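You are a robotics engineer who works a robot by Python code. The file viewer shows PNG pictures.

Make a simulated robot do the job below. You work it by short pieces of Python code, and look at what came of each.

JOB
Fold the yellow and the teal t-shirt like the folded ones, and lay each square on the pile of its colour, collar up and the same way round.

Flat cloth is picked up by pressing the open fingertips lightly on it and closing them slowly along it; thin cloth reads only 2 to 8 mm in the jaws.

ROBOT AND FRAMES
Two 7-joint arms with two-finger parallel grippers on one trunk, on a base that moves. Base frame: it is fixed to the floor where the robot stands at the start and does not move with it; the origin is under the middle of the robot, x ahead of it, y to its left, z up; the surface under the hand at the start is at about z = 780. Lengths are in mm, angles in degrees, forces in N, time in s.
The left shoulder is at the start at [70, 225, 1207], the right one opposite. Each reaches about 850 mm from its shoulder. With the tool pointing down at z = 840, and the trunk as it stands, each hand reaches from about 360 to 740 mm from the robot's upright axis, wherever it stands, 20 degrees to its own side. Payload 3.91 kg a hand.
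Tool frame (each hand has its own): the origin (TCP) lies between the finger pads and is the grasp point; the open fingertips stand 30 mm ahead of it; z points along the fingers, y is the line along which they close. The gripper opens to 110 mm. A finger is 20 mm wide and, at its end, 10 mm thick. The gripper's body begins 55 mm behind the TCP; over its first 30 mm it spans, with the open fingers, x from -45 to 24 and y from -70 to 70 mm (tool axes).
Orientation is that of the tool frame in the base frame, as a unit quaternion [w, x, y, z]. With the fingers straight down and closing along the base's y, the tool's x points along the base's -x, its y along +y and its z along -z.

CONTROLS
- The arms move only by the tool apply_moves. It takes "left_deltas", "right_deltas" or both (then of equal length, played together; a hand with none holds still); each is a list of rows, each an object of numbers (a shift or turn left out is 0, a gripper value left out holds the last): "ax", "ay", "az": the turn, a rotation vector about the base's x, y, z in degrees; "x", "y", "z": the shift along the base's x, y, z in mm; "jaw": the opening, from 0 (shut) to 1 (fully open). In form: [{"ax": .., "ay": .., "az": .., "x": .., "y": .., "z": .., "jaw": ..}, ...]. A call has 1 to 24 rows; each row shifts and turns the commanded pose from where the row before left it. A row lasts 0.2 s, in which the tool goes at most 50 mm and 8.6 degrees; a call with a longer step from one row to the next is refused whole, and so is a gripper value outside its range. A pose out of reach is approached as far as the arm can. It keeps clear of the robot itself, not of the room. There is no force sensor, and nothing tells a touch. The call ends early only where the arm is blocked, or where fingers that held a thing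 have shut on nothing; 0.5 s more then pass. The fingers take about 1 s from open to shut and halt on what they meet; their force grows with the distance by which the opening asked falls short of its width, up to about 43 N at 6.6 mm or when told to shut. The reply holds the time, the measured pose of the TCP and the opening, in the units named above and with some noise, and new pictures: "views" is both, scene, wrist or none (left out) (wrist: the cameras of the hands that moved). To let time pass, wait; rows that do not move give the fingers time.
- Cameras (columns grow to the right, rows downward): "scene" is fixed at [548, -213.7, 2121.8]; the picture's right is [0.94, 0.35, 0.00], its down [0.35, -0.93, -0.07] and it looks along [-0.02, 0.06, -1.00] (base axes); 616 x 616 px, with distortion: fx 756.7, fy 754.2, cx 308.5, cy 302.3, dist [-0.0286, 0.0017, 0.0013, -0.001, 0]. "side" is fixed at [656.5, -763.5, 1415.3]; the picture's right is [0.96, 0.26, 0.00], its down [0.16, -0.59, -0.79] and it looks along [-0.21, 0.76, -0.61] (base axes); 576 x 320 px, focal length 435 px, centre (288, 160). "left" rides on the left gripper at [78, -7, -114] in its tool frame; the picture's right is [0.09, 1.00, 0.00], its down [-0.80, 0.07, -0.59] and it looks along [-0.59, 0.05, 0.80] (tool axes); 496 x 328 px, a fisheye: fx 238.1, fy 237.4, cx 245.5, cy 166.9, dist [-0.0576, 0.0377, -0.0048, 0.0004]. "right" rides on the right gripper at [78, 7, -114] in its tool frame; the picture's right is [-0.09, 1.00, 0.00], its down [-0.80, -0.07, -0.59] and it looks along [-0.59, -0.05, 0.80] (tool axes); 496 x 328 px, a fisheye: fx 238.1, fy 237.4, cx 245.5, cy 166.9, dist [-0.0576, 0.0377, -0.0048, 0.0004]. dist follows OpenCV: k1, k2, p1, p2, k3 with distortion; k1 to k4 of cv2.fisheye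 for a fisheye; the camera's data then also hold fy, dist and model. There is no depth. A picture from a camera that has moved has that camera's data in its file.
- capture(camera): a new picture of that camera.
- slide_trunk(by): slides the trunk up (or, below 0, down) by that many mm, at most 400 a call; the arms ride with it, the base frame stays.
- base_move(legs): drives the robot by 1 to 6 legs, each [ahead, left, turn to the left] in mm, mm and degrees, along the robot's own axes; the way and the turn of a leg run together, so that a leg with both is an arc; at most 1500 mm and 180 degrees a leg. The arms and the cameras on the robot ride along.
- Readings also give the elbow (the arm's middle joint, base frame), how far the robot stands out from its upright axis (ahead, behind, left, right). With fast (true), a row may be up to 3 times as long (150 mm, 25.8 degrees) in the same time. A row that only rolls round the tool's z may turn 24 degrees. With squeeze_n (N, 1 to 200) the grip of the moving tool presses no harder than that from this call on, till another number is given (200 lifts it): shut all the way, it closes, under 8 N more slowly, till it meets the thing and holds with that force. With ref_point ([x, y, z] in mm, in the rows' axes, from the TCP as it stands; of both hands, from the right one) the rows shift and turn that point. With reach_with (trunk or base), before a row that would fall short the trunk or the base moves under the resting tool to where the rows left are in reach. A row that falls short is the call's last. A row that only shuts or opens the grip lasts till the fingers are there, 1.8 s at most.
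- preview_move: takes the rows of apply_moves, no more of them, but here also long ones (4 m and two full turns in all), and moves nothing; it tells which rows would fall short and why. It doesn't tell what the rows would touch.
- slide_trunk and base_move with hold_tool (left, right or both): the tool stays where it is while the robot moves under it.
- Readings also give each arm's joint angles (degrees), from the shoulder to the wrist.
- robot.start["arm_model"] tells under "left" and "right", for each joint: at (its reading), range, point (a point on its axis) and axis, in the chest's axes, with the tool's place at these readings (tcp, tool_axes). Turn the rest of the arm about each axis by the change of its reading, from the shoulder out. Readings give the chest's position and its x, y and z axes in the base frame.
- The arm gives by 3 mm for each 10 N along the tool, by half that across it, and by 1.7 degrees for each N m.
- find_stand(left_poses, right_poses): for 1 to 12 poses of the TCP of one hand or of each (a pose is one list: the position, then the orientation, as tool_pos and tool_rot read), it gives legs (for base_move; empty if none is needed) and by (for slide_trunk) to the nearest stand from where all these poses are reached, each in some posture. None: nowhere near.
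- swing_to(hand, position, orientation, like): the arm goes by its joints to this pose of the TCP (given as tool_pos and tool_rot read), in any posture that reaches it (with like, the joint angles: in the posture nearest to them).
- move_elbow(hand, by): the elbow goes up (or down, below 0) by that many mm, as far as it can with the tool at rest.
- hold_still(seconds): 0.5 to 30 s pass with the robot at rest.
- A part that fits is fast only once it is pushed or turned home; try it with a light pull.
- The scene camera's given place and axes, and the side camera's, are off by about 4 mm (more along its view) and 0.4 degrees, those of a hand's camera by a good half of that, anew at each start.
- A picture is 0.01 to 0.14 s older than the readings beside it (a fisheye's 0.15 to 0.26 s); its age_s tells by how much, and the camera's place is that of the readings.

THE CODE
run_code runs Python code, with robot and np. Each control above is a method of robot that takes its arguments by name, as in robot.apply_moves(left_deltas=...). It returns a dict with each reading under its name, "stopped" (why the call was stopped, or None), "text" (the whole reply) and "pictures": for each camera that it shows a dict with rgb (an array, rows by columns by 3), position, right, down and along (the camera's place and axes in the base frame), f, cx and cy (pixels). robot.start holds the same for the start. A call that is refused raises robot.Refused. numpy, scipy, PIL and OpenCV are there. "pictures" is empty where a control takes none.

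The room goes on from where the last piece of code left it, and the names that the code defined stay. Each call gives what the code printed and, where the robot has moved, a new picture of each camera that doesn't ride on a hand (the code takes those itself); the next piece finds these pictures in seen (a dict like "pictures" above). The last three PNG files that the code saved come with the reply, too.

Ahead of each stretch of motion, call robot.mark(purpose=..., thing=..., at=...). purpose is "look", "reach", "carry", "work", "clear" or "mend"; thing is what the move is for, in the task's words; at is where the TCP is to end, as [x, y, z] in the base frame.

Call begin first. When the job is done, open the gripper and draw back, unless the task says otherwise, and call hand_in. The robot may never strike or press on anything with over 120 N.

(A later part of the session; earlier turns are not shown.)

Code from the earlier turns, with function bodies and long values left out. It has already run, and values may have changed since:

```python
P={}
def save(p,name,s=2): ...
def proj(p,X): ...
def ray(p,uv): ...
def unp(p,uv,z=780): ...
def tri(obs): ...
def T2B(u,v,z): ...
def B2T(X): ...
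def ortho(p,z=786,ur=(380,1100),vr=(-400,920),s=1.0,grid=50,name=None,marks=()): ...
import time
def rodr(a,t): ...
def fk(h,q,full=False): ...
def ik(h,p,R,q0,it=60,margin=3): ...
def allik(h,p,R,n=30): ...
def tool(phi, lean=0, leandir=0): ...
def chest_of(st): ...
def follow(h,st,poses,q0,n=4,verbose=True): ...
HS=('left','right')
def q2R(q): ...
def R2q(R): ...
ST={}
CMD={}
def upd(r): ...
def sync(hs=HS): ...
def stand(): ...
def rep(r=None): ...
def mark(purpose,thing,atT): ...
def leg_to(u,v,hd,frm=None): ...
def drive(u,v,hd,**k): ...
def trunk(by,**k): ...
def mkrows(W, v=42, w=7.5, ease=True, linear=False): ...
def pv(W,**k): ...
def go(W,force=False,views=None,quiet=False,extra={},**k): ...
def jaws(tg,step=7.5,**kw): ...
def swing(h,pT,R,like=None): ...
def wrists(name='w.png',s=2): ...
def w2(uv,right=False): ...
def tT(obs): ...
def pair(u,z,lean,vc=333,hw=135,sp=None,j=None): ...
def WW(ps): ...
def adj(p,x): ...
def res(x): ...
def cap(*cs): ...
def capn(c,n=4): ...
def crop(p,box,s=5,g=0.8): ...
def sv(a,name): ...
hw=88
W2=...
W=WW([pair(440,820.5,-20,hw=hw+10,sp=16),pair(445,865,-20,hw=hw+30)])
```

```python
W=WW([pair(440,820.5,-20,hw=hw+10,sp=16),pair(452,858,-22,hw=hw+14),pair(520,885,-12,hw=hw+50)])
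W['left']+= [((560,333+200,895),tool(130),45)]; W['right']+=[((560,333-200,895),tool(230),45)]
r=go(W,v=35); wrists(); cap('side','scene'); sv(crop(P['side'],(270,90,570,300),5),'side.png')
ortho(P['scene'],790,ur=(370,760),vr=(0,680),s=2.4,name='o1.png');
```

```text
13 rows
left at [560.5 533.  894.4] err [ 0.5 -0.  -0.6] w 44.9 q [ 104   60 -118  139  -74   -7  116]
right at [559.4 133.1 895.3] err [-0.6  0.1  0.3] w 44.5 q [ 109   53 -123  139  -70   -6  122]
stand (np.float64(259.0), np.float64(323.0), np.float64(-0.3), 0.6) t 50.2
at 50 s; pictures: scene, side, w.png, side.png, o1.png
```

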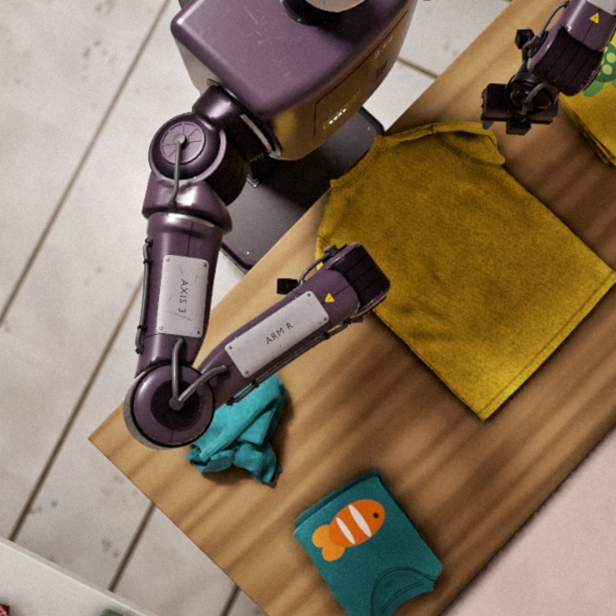

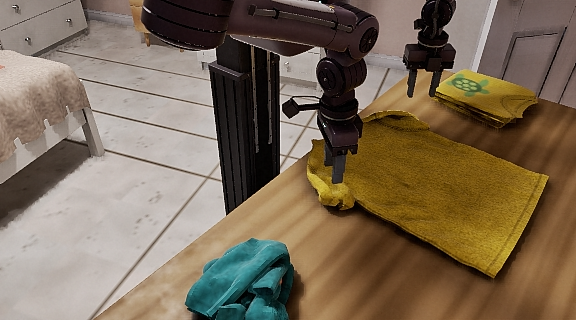

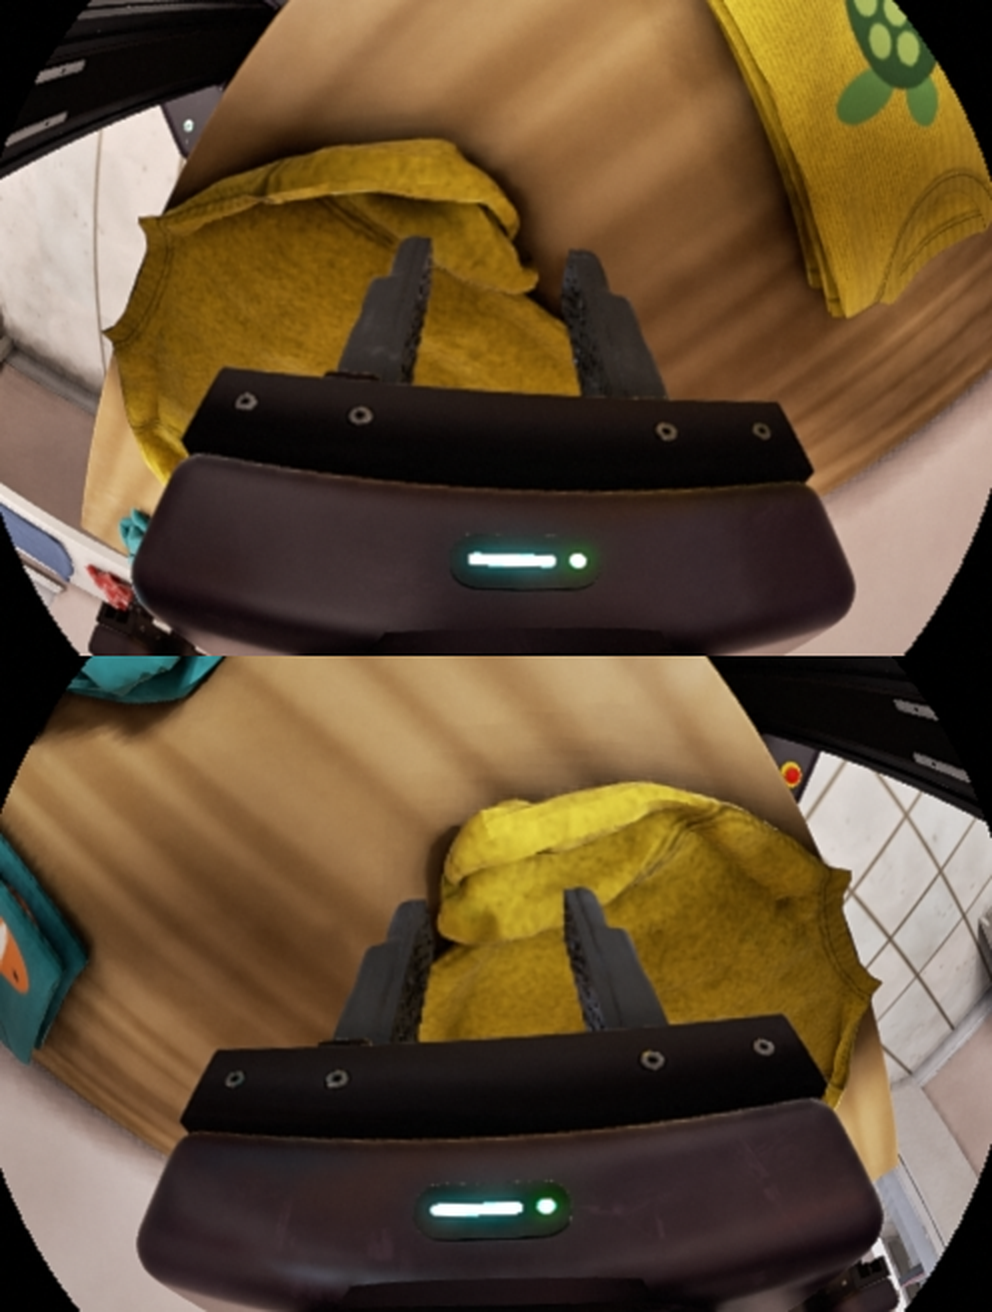

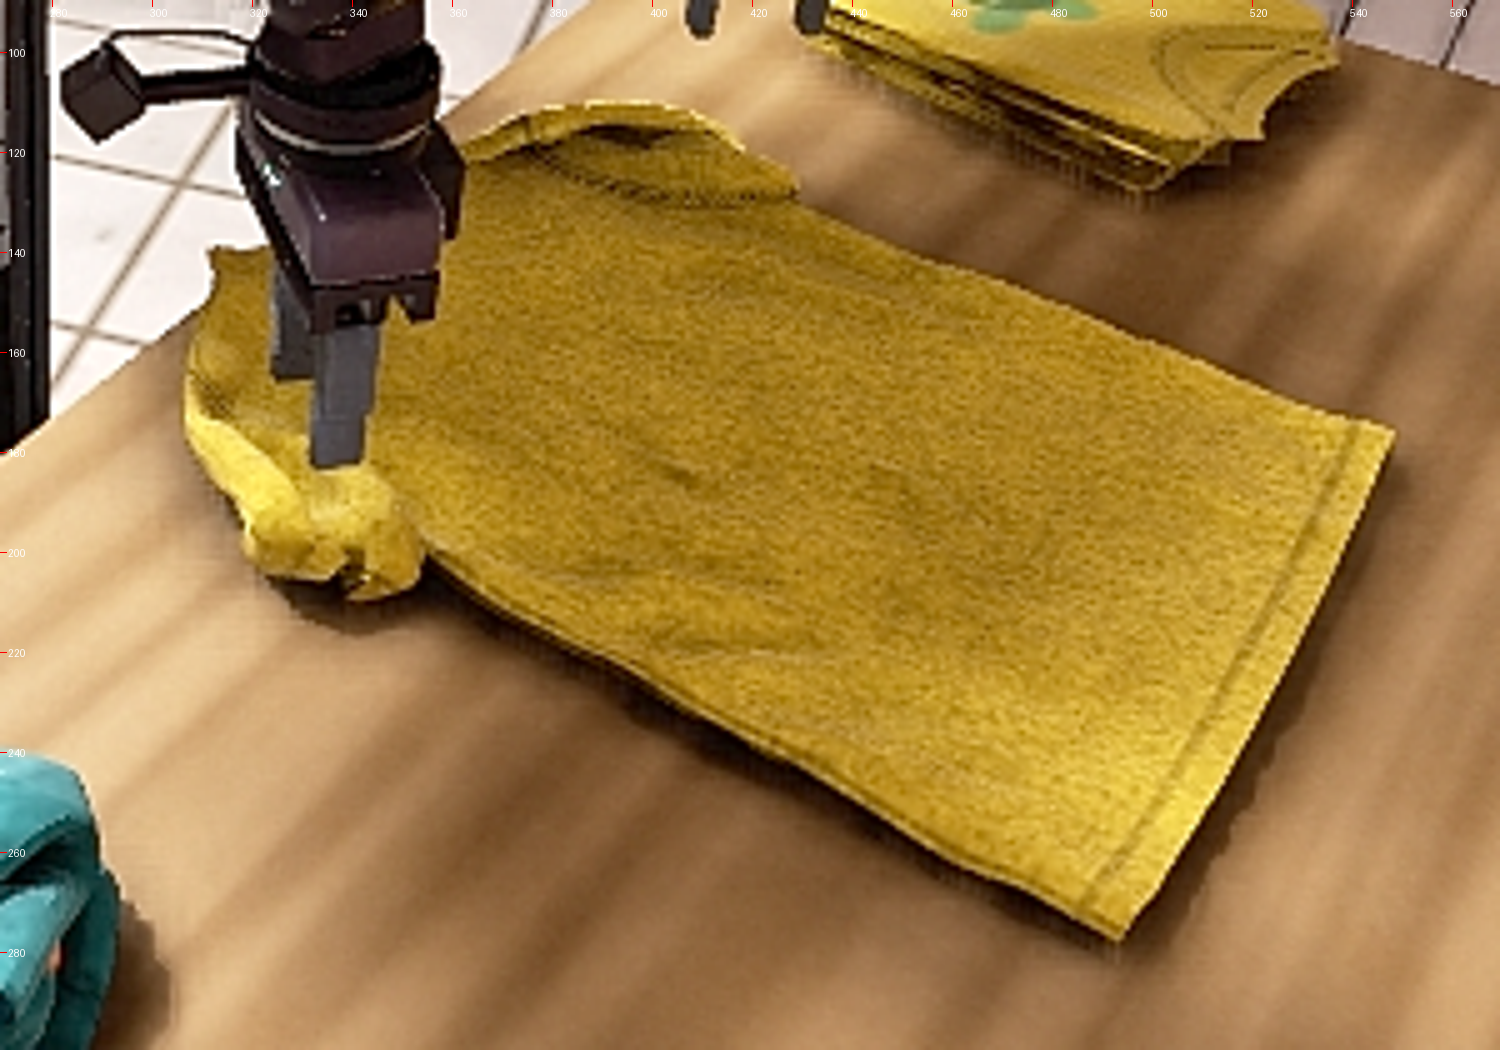

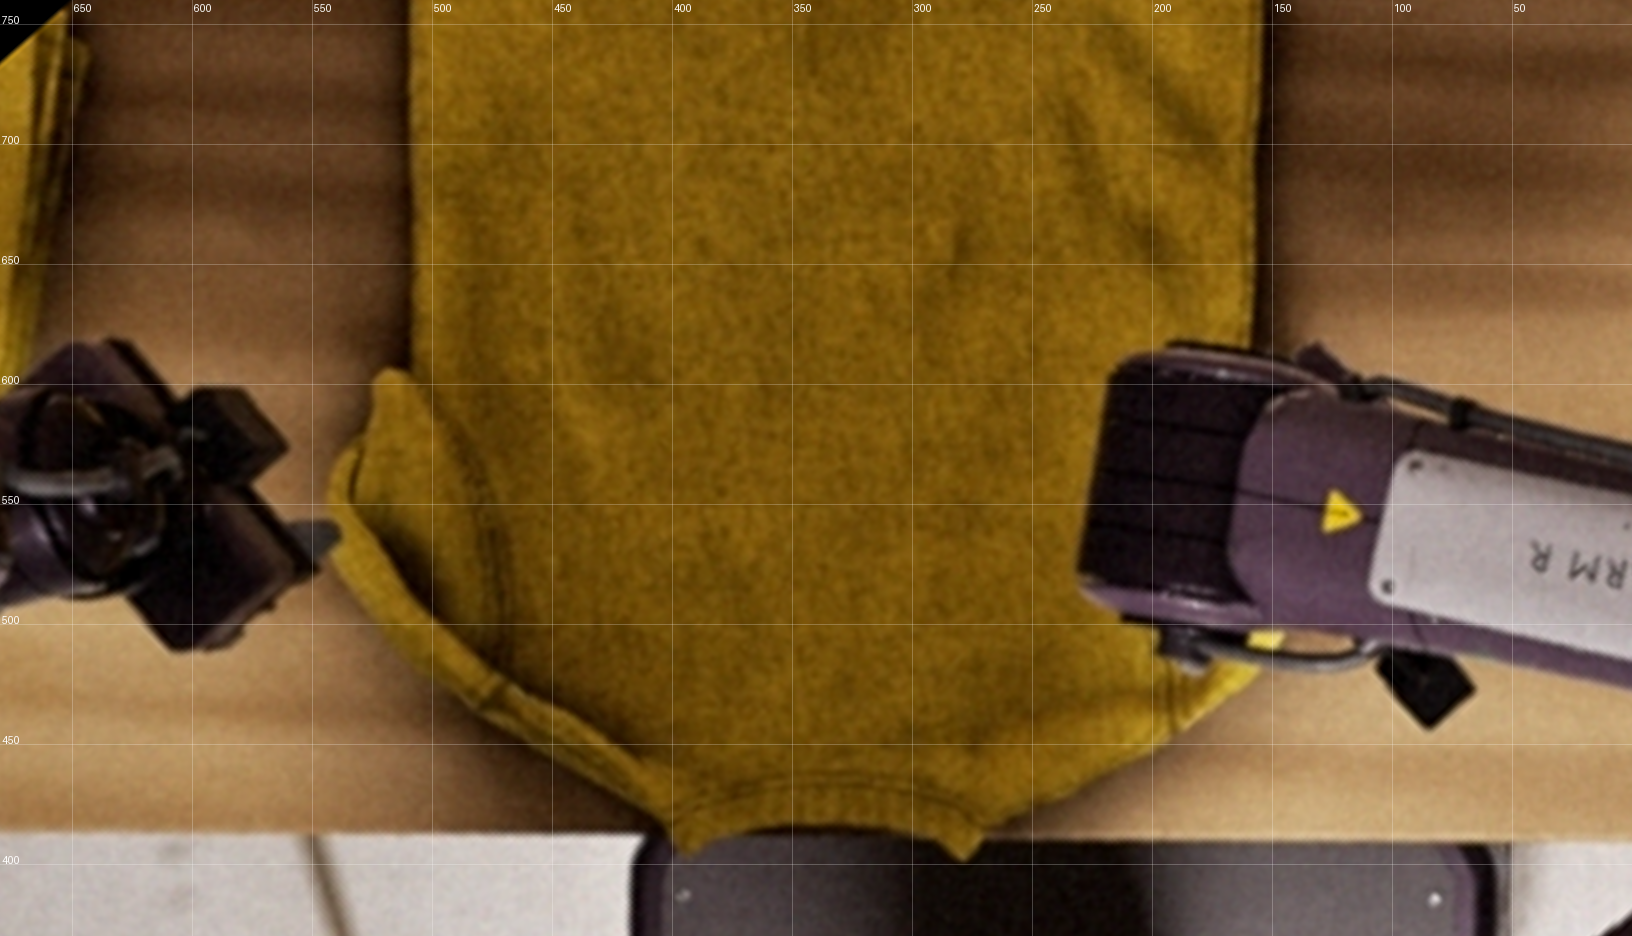

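```python
L=capn('left');Rr=capn('right')
a=ortho(L,803,ur=(420,640),vr=(400,620),s=3.6,grid=20);b=ortho(Rr,803,ur=(420,640),vr=(50,270),s=3.6,grid=20)
sv(np.hstack([a,b]),'o1.png')
```

```text
at 50 s; pictures: o1.png
```

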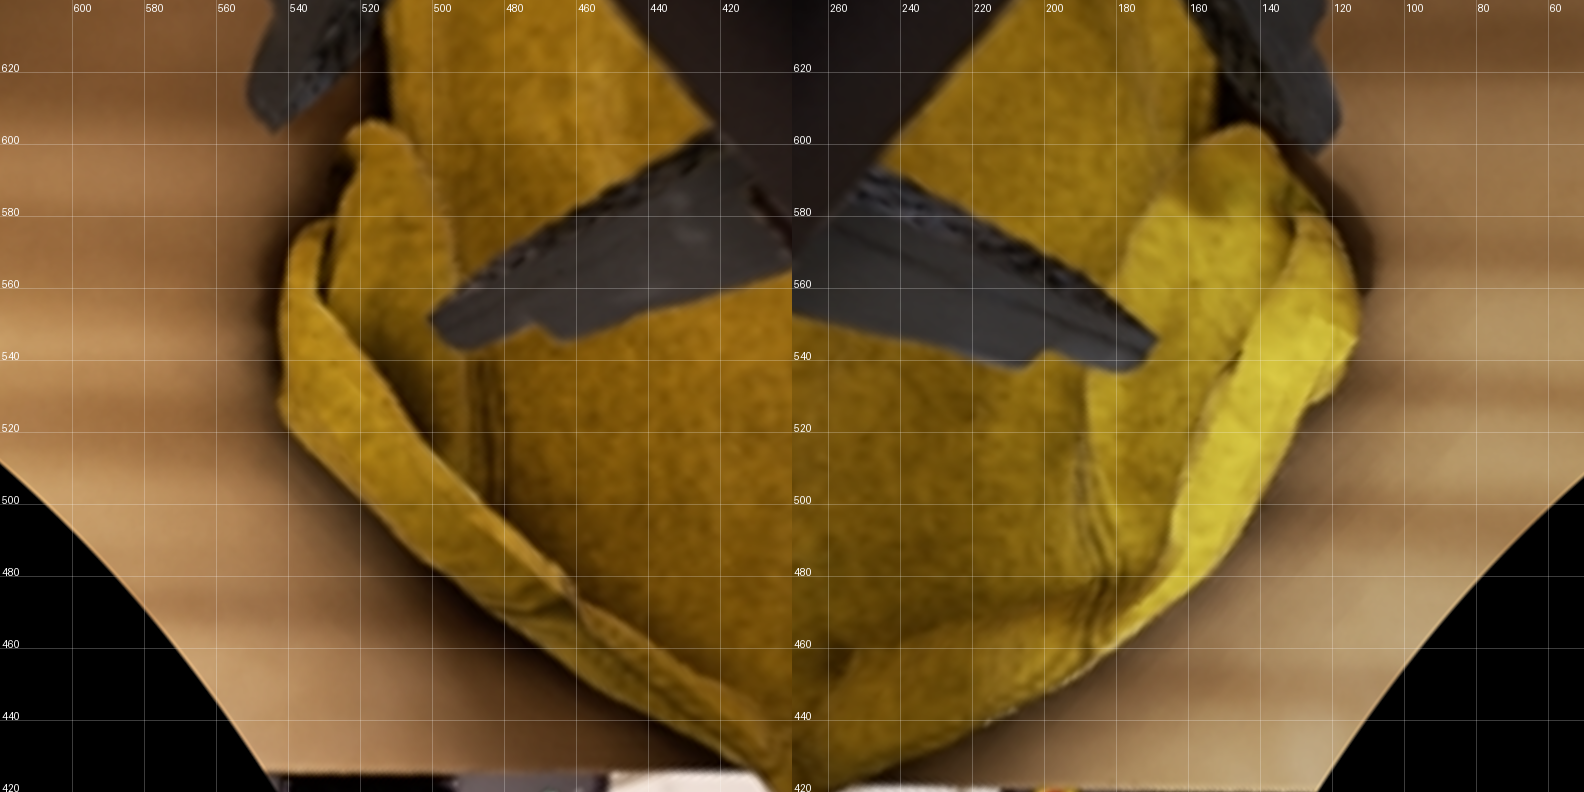

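```python
def close(hs=HS,n=6):
    # slow close: the rows carry a hair of motion so that they run at the normal pace
    rows={}
    for h in hs:
        j=CMD[h][2]; m=int(np.clip(np.ceil(j/7),3,12))
        rows[h]=[dict(jaw=float(j*(1-(i+1)/m)/110),z=0.02*(-1)**i) for i in range(m)]
    N=max(len(v) for v in rows.values())+2
    for h in hs: rows[h]+=[dict(jaw=0.0,z=0.0)]*(N-len(rows[h]))
    r=robot.apply_moves(**{h+'_deltas':rows[h] for h in hs}); upd(r)
    for h in hs: CMD[h][2]=0
    rep(r); return r
mark('reach','yellow t-shirt',(563,119,819))
W={'left':[((563,541,855),tool(168),36),((563,541,819),None,36,18)],'right':[((563,119,855),tool(192),40),((563,119,819),None,40,18)]}
r=go(W,v=30); r=close(); wrists()
```

```text
9 rows
left at [563.2 541.7 818.9] err [ 0.2  0.7 -0.1] w 35.9 q [  94   58 -124  130  -64  -18  145]
right at [563.2 118.8 818.5] err [ 0.2 -0.2 -0.5] w 39.8 q [  92   55 -122  130  -65  -19  148]
stand (np.float64(259.0), np.float64(323.0), np.float64(-0.3), 0.2) t 53.1
left at [563.5 540.9 818.3] err [ 0.5 -0.1 -0.7] w 2.0 q [  93   58 -124  130  -64  -19  146]
right at [563.4 119.2 819.1] err [0.4 0.2 0.1] w 3.1 q [  92   55 -122  130  -65  -18  148]
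stand (np.float64(259.0), np.float64(323.0), np.float64(-0.3), 0.2) t 60.9
at 61 s; pictures: scene, side, w.png
```

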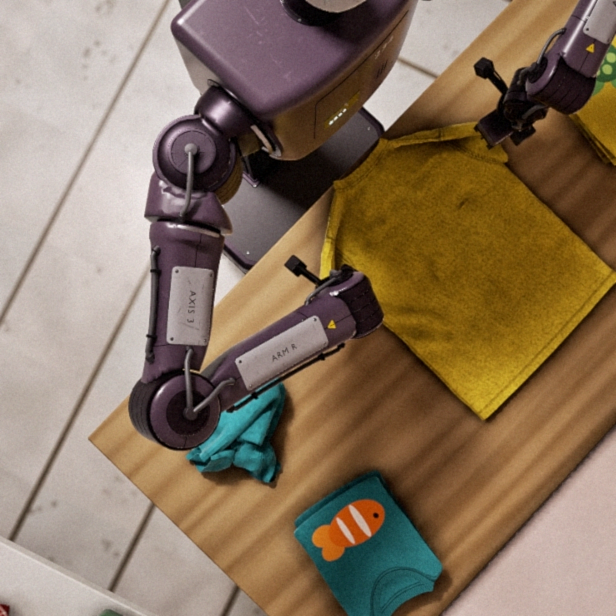

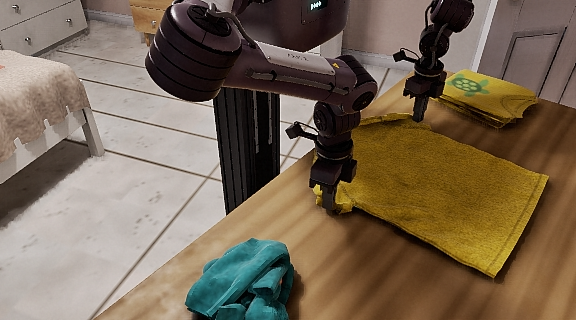

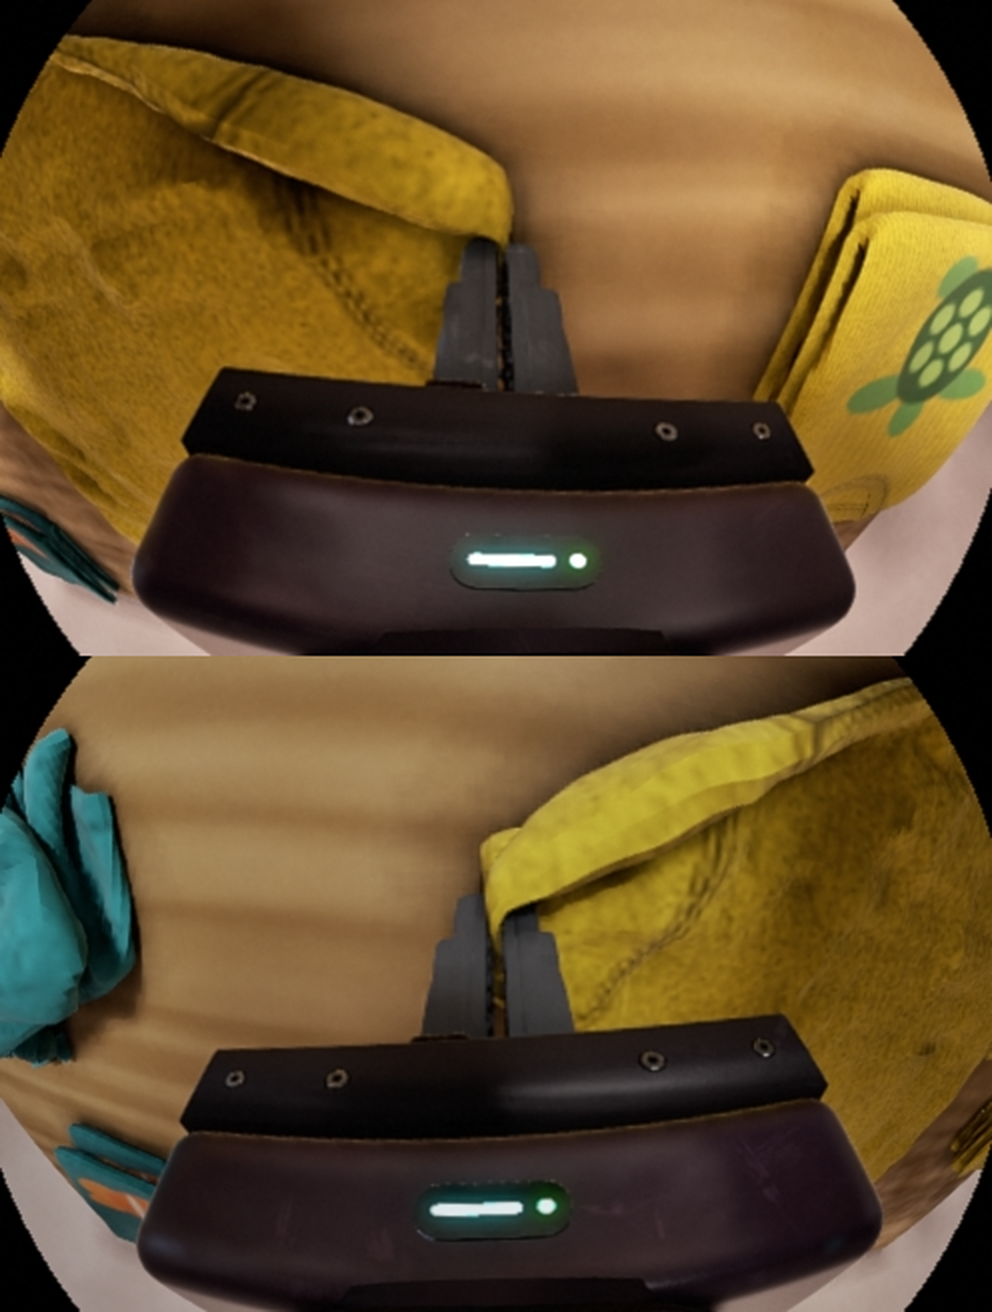

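```python
mark('work','yellow t-shirt',(530,100,865))
W={'left':[((552,548,850),tool(160)),((528,566,868),tool(140))],'right':[((552,114,850),tool(200)),((528,100,868),tool(220))]}
r=go(W,v=20); wrists(); cap('side','scene'); sv(crop(P['side'],(270,60,570,280),5),'side.png')
```

```text
6 rows
left at [529.2 565.7 867.7] err [ 1.2 -0.3 -0.3] w 2.0 q [ 101   71 -123  142  -73  -15  118]
right at [528.8 100.5 867.9] err [ 0.8  0.5 -0.1] w 3.1 q [  99   65 -120  142  -72  -15  123]
stand (np.float64(259.0), np.float64(323.0), np.float64(-0.3), 0.2) t 62.6
at 63 s; pictures: scene, side, w.png, side.png
```

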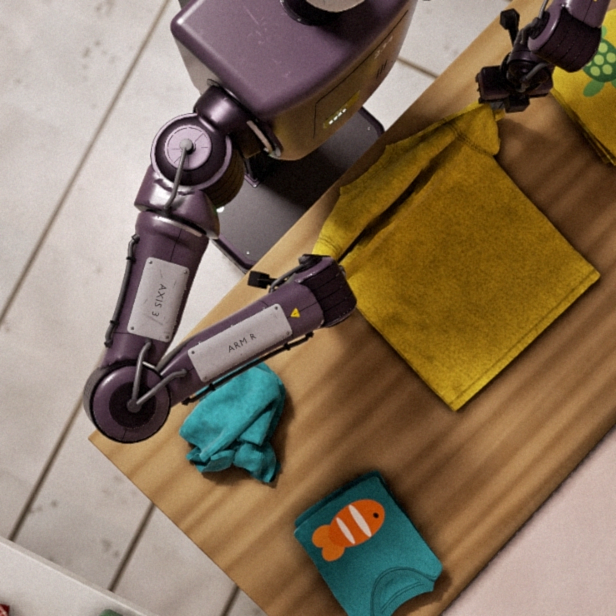

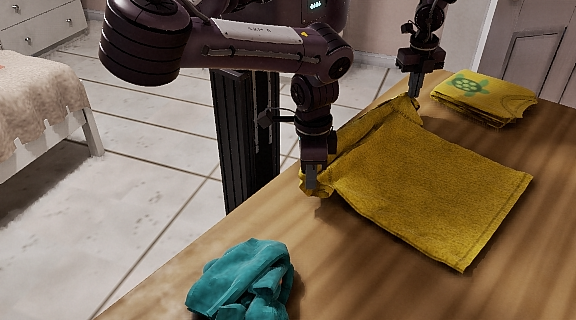

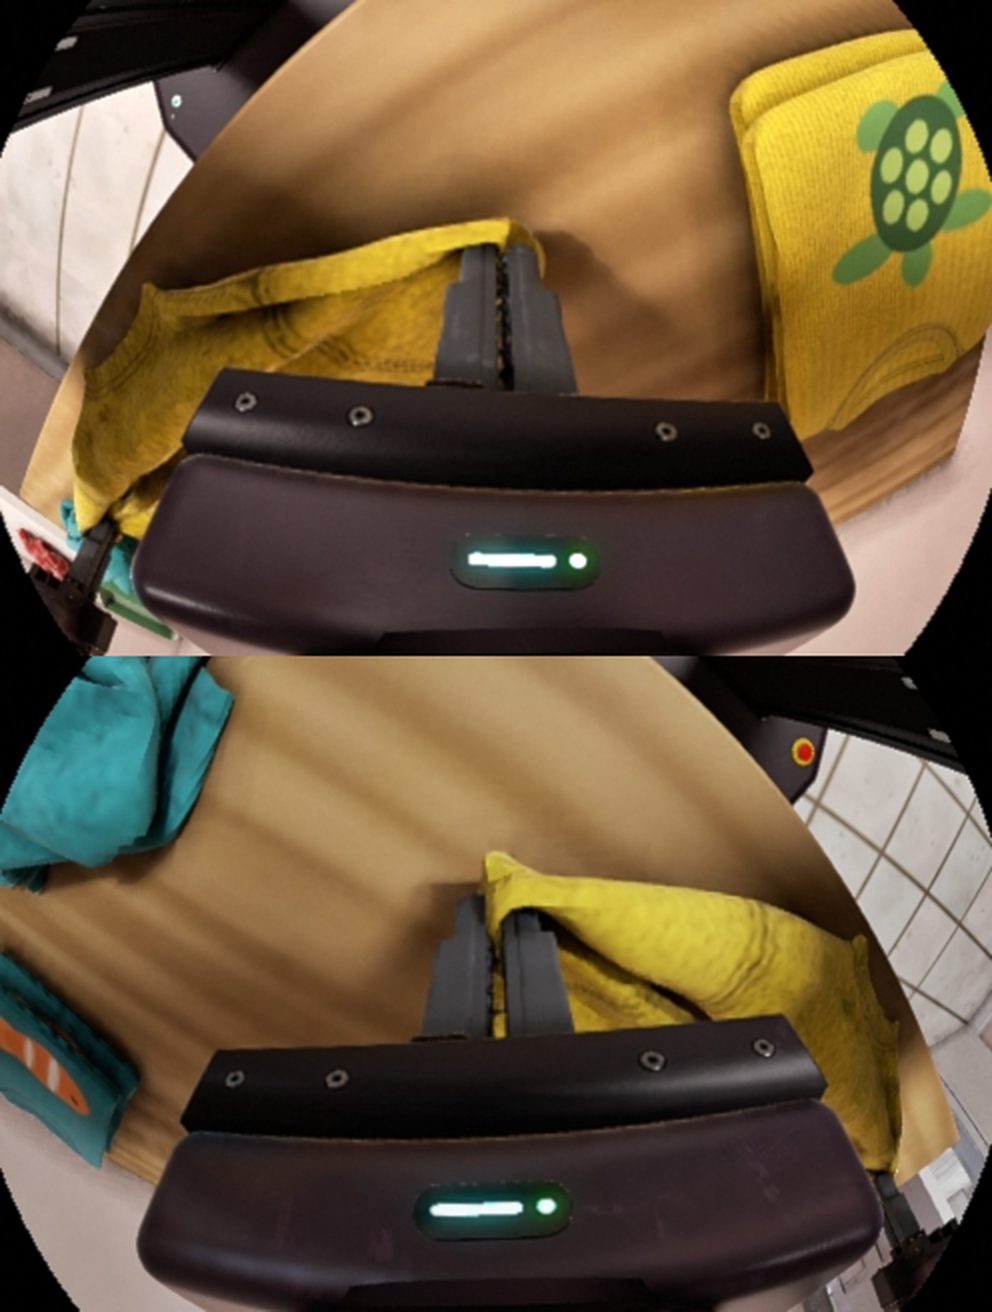

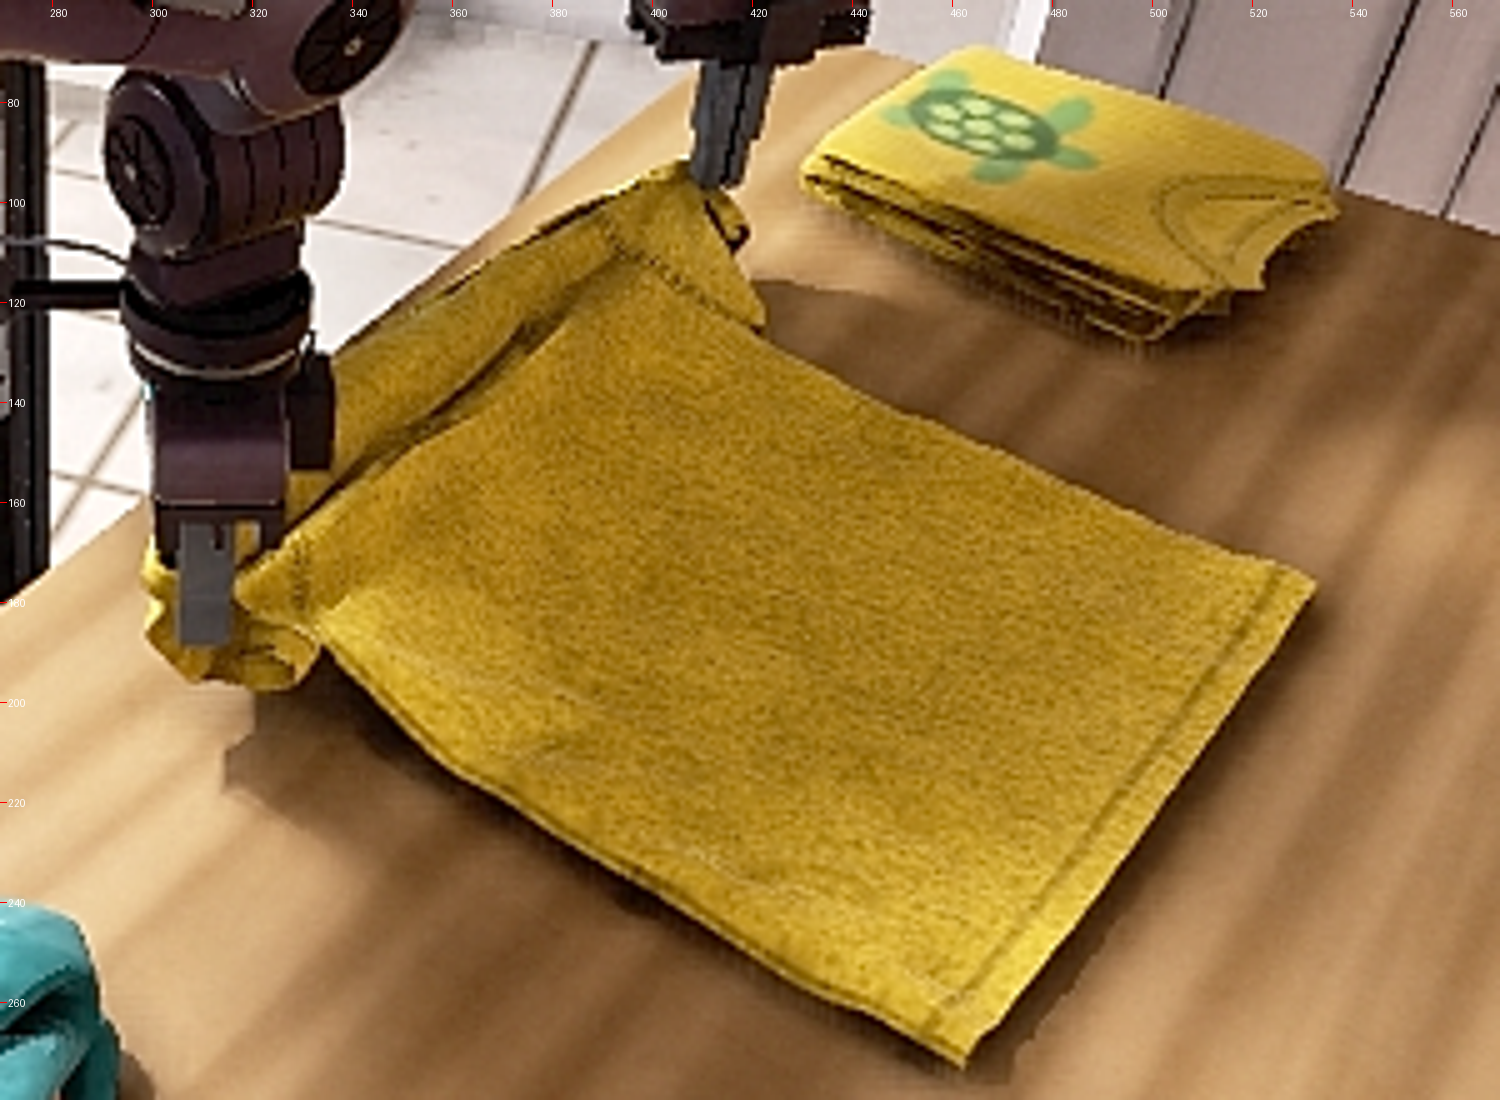

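```python
W={'left':[((535,552,845),tool(140,25,90)),((540,540,820),tool(140,35,90))],'right':[((535,114,845),tool(220,25,270)),((540,126,820),tool(220,35,270))]}
r=go(W,v=20)
mark('clear','yellow t-shirt',(700,150,930))
W={'left':[((540,540,821),None,36,0.4),((545,532,860),tool(135,25,90),45),((680,510,925),tool(110),50)],'right':[((540,126,821),None,36,0.4),((545,134,860),tool(225,25,270),45),((680,156,925),tool(250),50)]}
r=go(W,v=35); wrists(); cap('side','scene'); sv(crop(P['side'],(270,60,570,280),5),'side.png')
ortho(P['scene'],786,ur=(350,930),vr=(0,680),s=2,name='o1.png');
```

```text
6 rows
left at [540.1 540.2 819.6] err [ 0.1  0.2 -0.4] w 2.0 q [  96   10 -135  122  -82   -6  160]
right at [539.9 126.4 819.8] err [-0.1  0.4 -0.2] w 3.1 q [  96    6 -134  120  -82   -3  162]
stand (np.float64(259.0), np.float64(323.0), np.float64(-0.3), 0.4) t 65.0
10 rows
left at [680.3 510.3 924.7] err [ 0.3  0.3 -0.3] w 49.9 q [ 117   43 -126  117  -66    9   91]
right at [680.6 156.1 925.4] err [0.6 0.1 0.4] w 49.5 q [ 119   38 -128  117  -62   11   94]
stand (np.float64(259.0), np.float64(323.0), np.float64(-0.3), 0.0) t 68.4
at 68 s; pictures: scene, side, w.png, side.png, o1.png
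```

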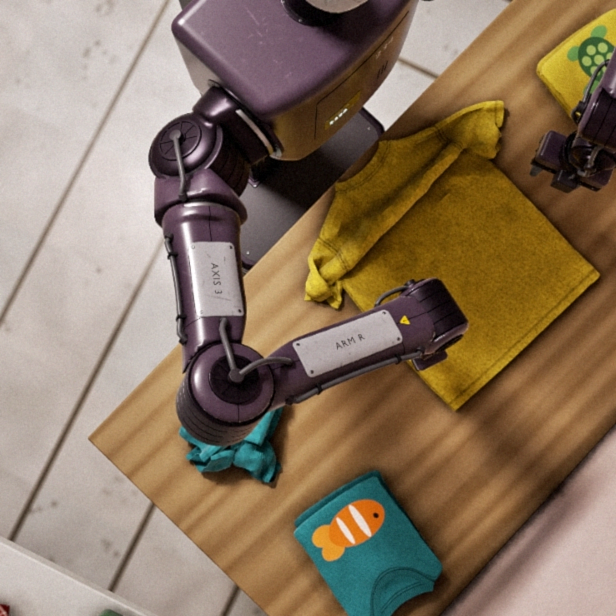

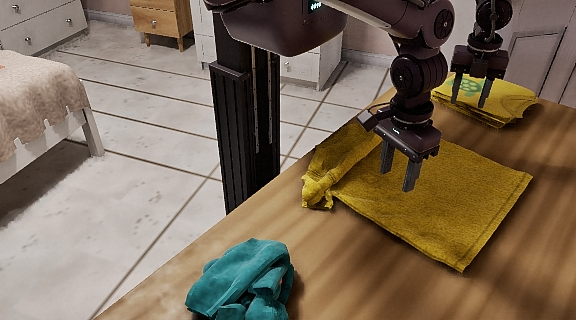

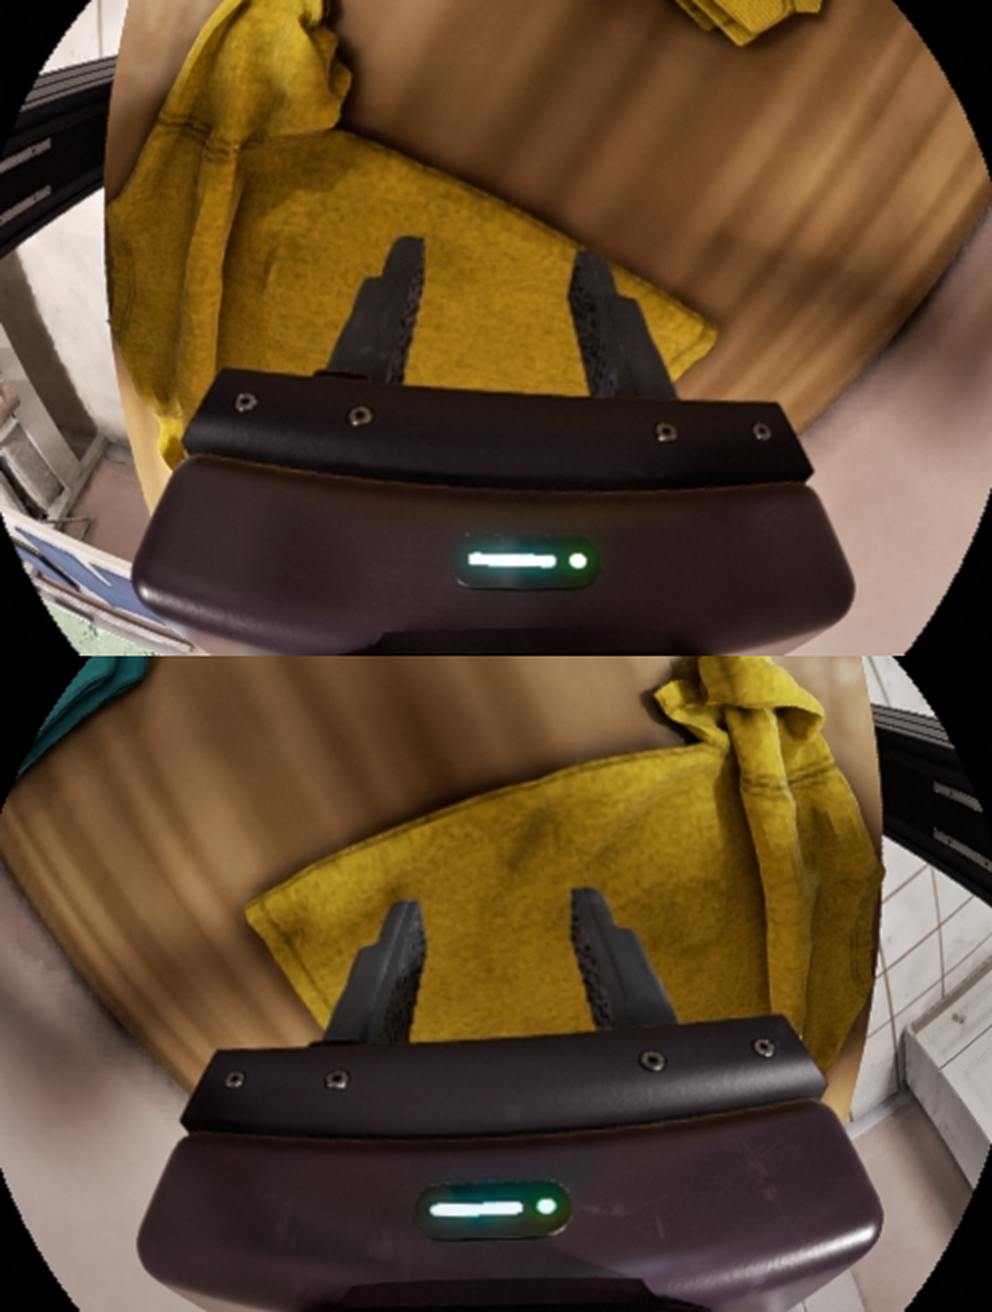

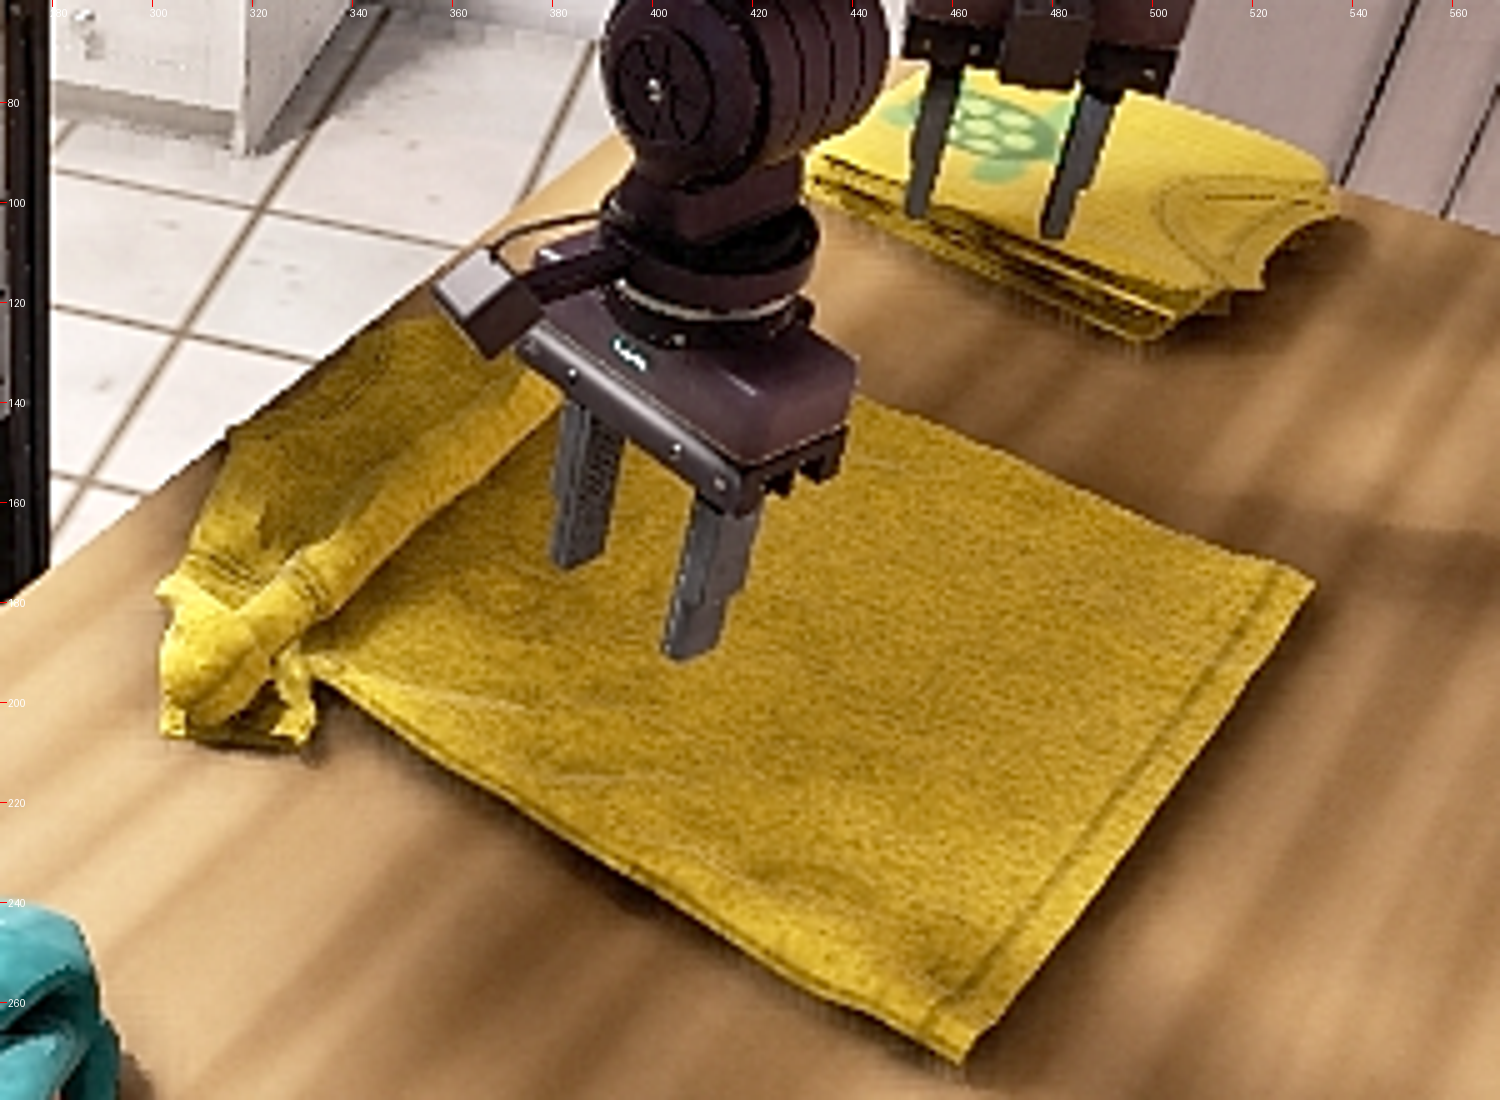

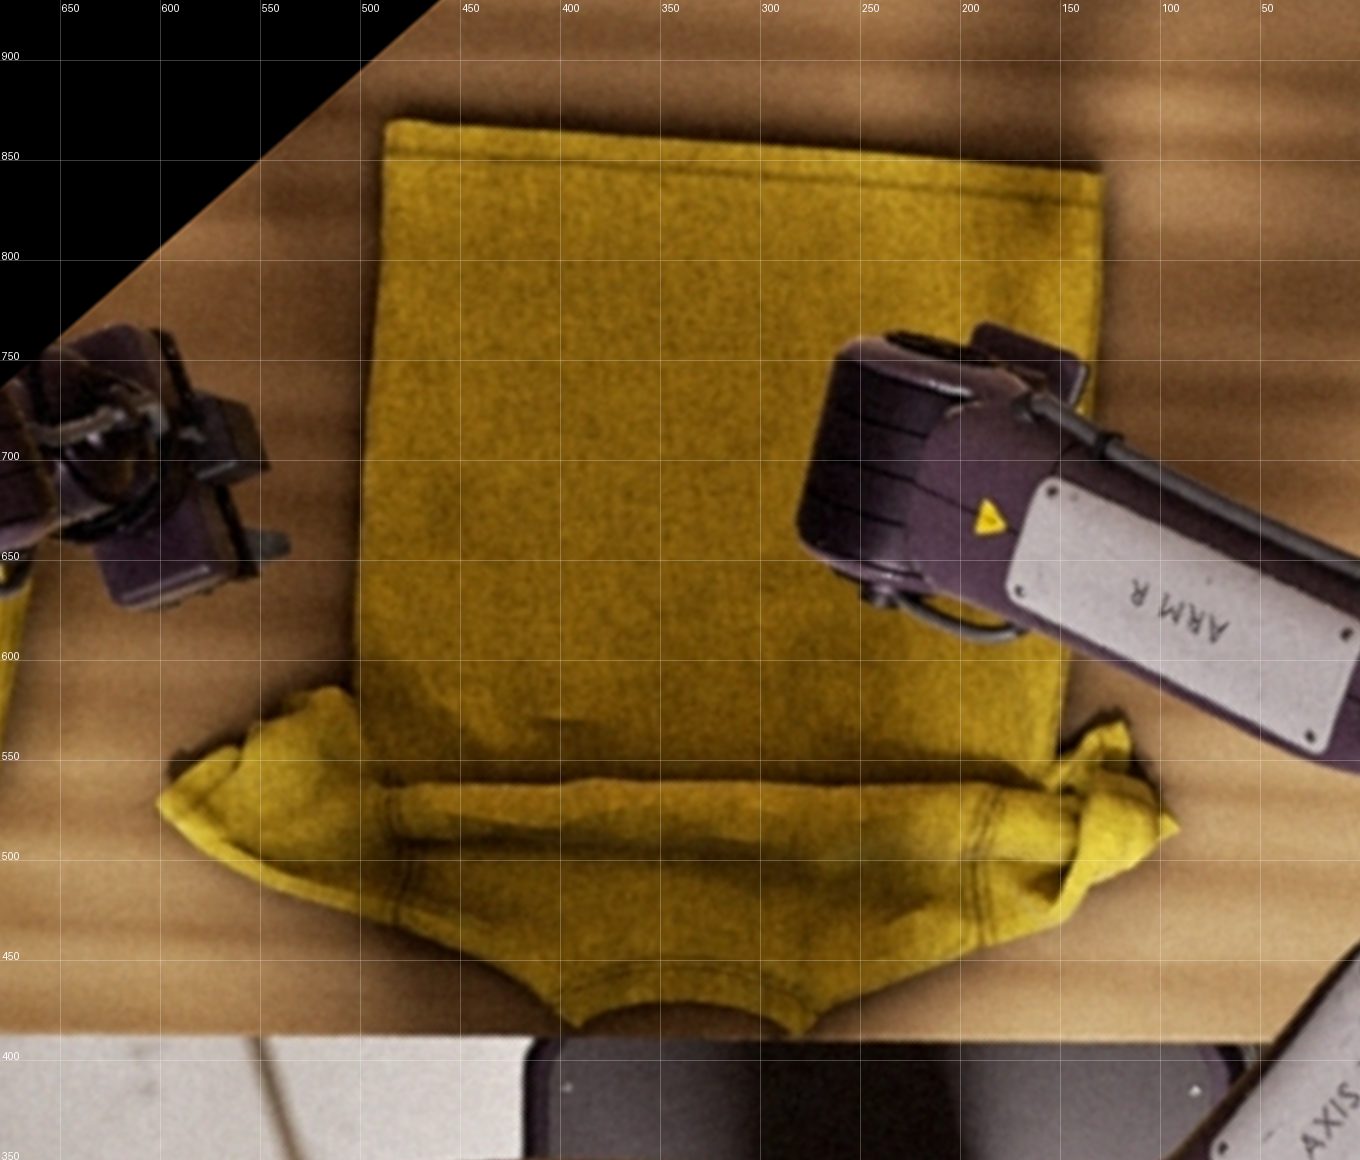

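```python
def segd(a,b,c,d):
    t=np.linspace(0,1,8)[:,None]; A=a+(b-a)*t; B=c+(d-c)*t
    return np.linalg.norm(A[:,None]-B[None],axis=2).min()
def caps(h,q):
    p,R,pt,ax=fk(h,q,True)
    return [(pt[1],pt[3],55),(pt[3],pt[5],52),(pt[5],p-R[:,2]*70,50),(p-R[:,2]*70-R[:,1]*45,p-R[:,2]*70+R[:,1]*45,35),(p-R[:,2]*114,p-R[:,2]*114+R[:,0]*80,25)]
def boxd(a,b):
    t=np.linspace(0,1,8)[:,None]; A=a+(b-a)*t
    lo=np.array([-130,-170,-170]);hi=np.array([140,170,130]); return np.linalg.norm(np.maximum(0,np.maximum(lo-A,A-hi)),axis=1).min()
def score(st,paths,q0):
    c,Rc=chest_of(st); Q={};marg=1e9
    for h in paths:
        q=np.array(q0[h],float);Q[h]=[]
        for p,R in paths[h]:
            q,e=ik(h,Rc.T@(T2B(*p)-c),Rc.T@R,q,it=40,margin=4)
            if e>1: return -e,None
            Q[h].append(q); marg=min(marg,(q[3]-15)*2)
            for a,b,r_ in caps(h,q)[1:]: marg=min(marg,boxd(a,b)-r_+20)
    if len(paths)==2:
        for ql,qr in zip(Q['left'],Q['right']):
            for a,b,r1 in caps('left',ql):
                for c_,d_,r2 in caps('right',qr): marg=min(marg,segd(a,b,c_,d_)-r1-r2)
    return marg,Q
def sidefold(sg,vc,us,uh,phis=0,phih=0):
    ld=90 if sg>0 else 270
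    s=[((us,vc+sg*255,812),tool(phis)),((us,vc+sg*100,935),tool(phis,15,ld)),((us,vc-sg*40,828),tool(phis,30,ld))]
    hm=[((uh,vc+sg*160,812),tool(phih)),((uh,vc+sg*100,850),tool(phih,15,ld)),((uh,vc+sg*55,825),tool(phih,30,ld))]
    return s,hm
q0={h:[105,35,-120,90,-65,10,-10] for h in HS}
t0=time.time();resl=[]
for roles in (('right','left'),('left','right')):
  s,hm=sidefold(-1,335,558,908)
  for hd in range(-45,76,15):
    for dv in range(-450,151,50):
      for dz in (0,-60):
        m,Q=score((272,335+dv,hd,dz),{roles[0]:s,roles[1]:hm},q0)
        if Q is not None: resl.append((round(m),roles[0],hd,dv,dz))
print(time.time()-t0); print(sorted(resl,reverse=True)[:50])
```

```text
4.170329332351685
[]
at 68 s; pictures: none, as the robot has not moved
```

```python
s,hm=sidefold(-1,335,558,908)
for st_ in [(272,335-140,0,-60),(272,335-200,30,-60),(272,335-300,55,-60)]:
    print(st_)
    if st_[2]==0: follow('right',st_,s,q0['right']);follow('left',st_,hm,q0['left'])
    else: follow('left',st_,s,q0['right']);follow('right',st_,hm,q0['left'])
```

```text
(272, 195, 0, -60)
right [558.  80. 812.] [ 102.   33. -120.  135.  -66.   -8.    7.] 0.2 elbow [ 598. -178. 1192.]
right [558. 235. 935.] [ 118.   -8. -101.  110.  -81.   28.   23.] 0.1 elbow [ 601.   31. 1285.]
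right [558. 375. 828.] [  96.  -20. -105.   86.  -81.   13.   16.] 90.0 elbow [ 615.   92. 1170.]
left [908. 175. 812.] [  91.  -20. -144.   26.  -57.   47.  -29.] 9.4 elbow [ 619.  307. 1136.]
left [908. 235. 850.] [  97.    4. -122.   46.  -57.   37.  -38.] 0.0 elbow [ 640.  423. 1174.]
left [908. 280. 825.] [  91.   19. -116.   53.  -48.   39.  -43.] 0.0 elbow [ 631.  500. 1144.]
(272, 135, 30, -60)
left [558.  80. 812.] [ 80. -20. -98.  93. -81.  -9.  -8.] 20.5 elbow [ 514.  395. 1097.]
left [558. 235. 935.] [ 92.  16. -83. 118. -81.  10. -16.] 0.1 elbow [ 443.  565. 1162.]
left [558. 375. 828.] [ 77.  45. -91. 111. -67.  13. -55.] 0.1 elbow [ 309.  647. 1097.]
right [908. 175. 812.] [ 101.   35. -126.   73.  -64.   17.  -21.] 0.0 elbow [ 742.  -36. 1185.]
right [908. 235. 850.] [ 100.    9. -133.   47.  -80.   29.  -26.] 0.2 elbow [ 716.   97. 1184.]
right [908. 280. 825.] [  93.   -6. -144.   34.  -81.   33.  -25.] 36.4 elbow [ 680.  162. 1149.]
(272, 35, 55, -60)
left [558.  80. 812.] [ 76. -20. -96.  93. -81. -13. -33.] 33.5 elbow [ 379.  370. 1079.]
left [558. 235. 935.] [ 97.   0. -88.  96. -81.  18. -48.] 0.1 elbow [ 312.  455. 1184.]
left [558. 375. 828.] [  87.   10. -101.   71.  -74.   30.  -82.] 0.1 elbow [ 273.  483. 1126.]
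right [908. 175. 812.] [ 107.   63. -129.   85.  -67.   10.  -14.] 0.0 elbow [ 793.  -67. 1180.]
right [908. 235. 850.] [ 105.   37. -133.   63.  -81.   22.  -15.] 0.3 elbow [ 774.   64. 1199.]
right [908. 280. 825.] [  97.   18. -144.   45.  -81.   33.  -16.] 28.4 elbow [ 729.  151. 1166.]
at 68 s; pictures: none, as the robot has not moved
```

```python
def sidefold(sg,vc,us,uh,ls=15,lh=15,phis=0,phih=0):
    ld=90 if sg>0 else 270
    s=[((us,vc+sg*255,812),tool(phis)),((us,vc+sg*100,925),tool(phis,ls/2,ld)),((us,vc-sg*35,828),tool(phis,ls,ld))]
    hm=[((uh,vc+sg*160,812),tool(phih)),((uh,vc+sg*100,850),tool(phih,lh/2,ld)),((uh,vc+sg*60,825),tool(phih,lh,ld))]
    return s,hm
for (us,uh) in ((558,908),(580,930)):
 for ls,lh in ((0,0),(15,15)):
  resl=[]
  for roles in (('right','left'),('left','right')):
    s,hm=sidefold(-1,335,us,uh,ls,lh)
    for hd in range(-75,76,15):
      for dv in range(-500,351,50):
        for dz in (0,-60):
          m,Q=score((275,335+dv,hd,dz),{roles[0]:s,roles[1]:hm},q0)
          if Q is not None: resl.append((round(m),roles[0],hd,dv,dz))
  print(us,ls,sorted(resl,reverse=True)[:30])
```

```text
558 0 [(66, 'right', -45, 100, -60), (51, 'right', -45, 100, 0), (50, 'right', -60, 200, -60), (50, 'left', 30, -250, -60), (42, 'left', 45, -350, -60), (34, 'left', 30, -250, 0), (32, 'right', -60, 200, 0), (27, 'right', -30, 50, -60), (25, 'left', 45, -350, 0), (21, 'right', -15, -50, -60), (14, 'left', 60, -450, -60), (12, 'right', -45, 150, -60), (3, 'right', -30, 50, 0)]
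558 15 []
580 0 [(21, 'left', 30, -250, -60), (13, 'left', 45, -350, -60), (5, 'left', 30, -250, 0)]
580 15 []
at 68 s; pictures: none, as the robot has not moved
```

```python
mark('work','yellow t-shirt',(895,187,811))
W={'left':[((820,461,850),tool(88),26),((832,459,811),None,26,20)],'right':[((798,162,850),tool(268),26),((808,162,811),None,26,20)]}
r=go(W,v=38)
W={'left':[((894,485,810.7),tool(90))],'right':[((895,188,810.7),tool(270))]}
r=go(W,v=14); cap('side','scene'); sv(crop(P['side'],(270,60,570,280),5),'side.png')
ortho(P['scene'],786,ur=(350,980),vr=(0,680),s=2,name='o1.png');
```

```text
8 rows
left at [833.  458.8 812.6] err [ 1.  -0.2  1.6] w 26.1 q [  94   16 -126   67  -58   16   53]
right at [808.9 162.3 812.5] err [0.9 0.3 1.5] w 25.7 q [  96   21 -127   75  -57   13   58]
stand (np.float64(259.0), np.float64(323.0), np.float64(-0.3), 0.6) t 70.5
8 rows
left at [896.  484.1 812.6] err [ 2.  -0.9  1.9] w 26.1 q [  87    6 -126   38  -63   26   39]
right at [897.6 188.4 812.3] err [2.6 0.4 1.6] w 25.4 q [  86    1 -128   33  -63   29   41]
stand (np.float64(259.0), np.float64(323.0), np.float64(-0.3), 0.1) t 72.5
at 73 s; pictures: scene, side, side.png, o1.png
```

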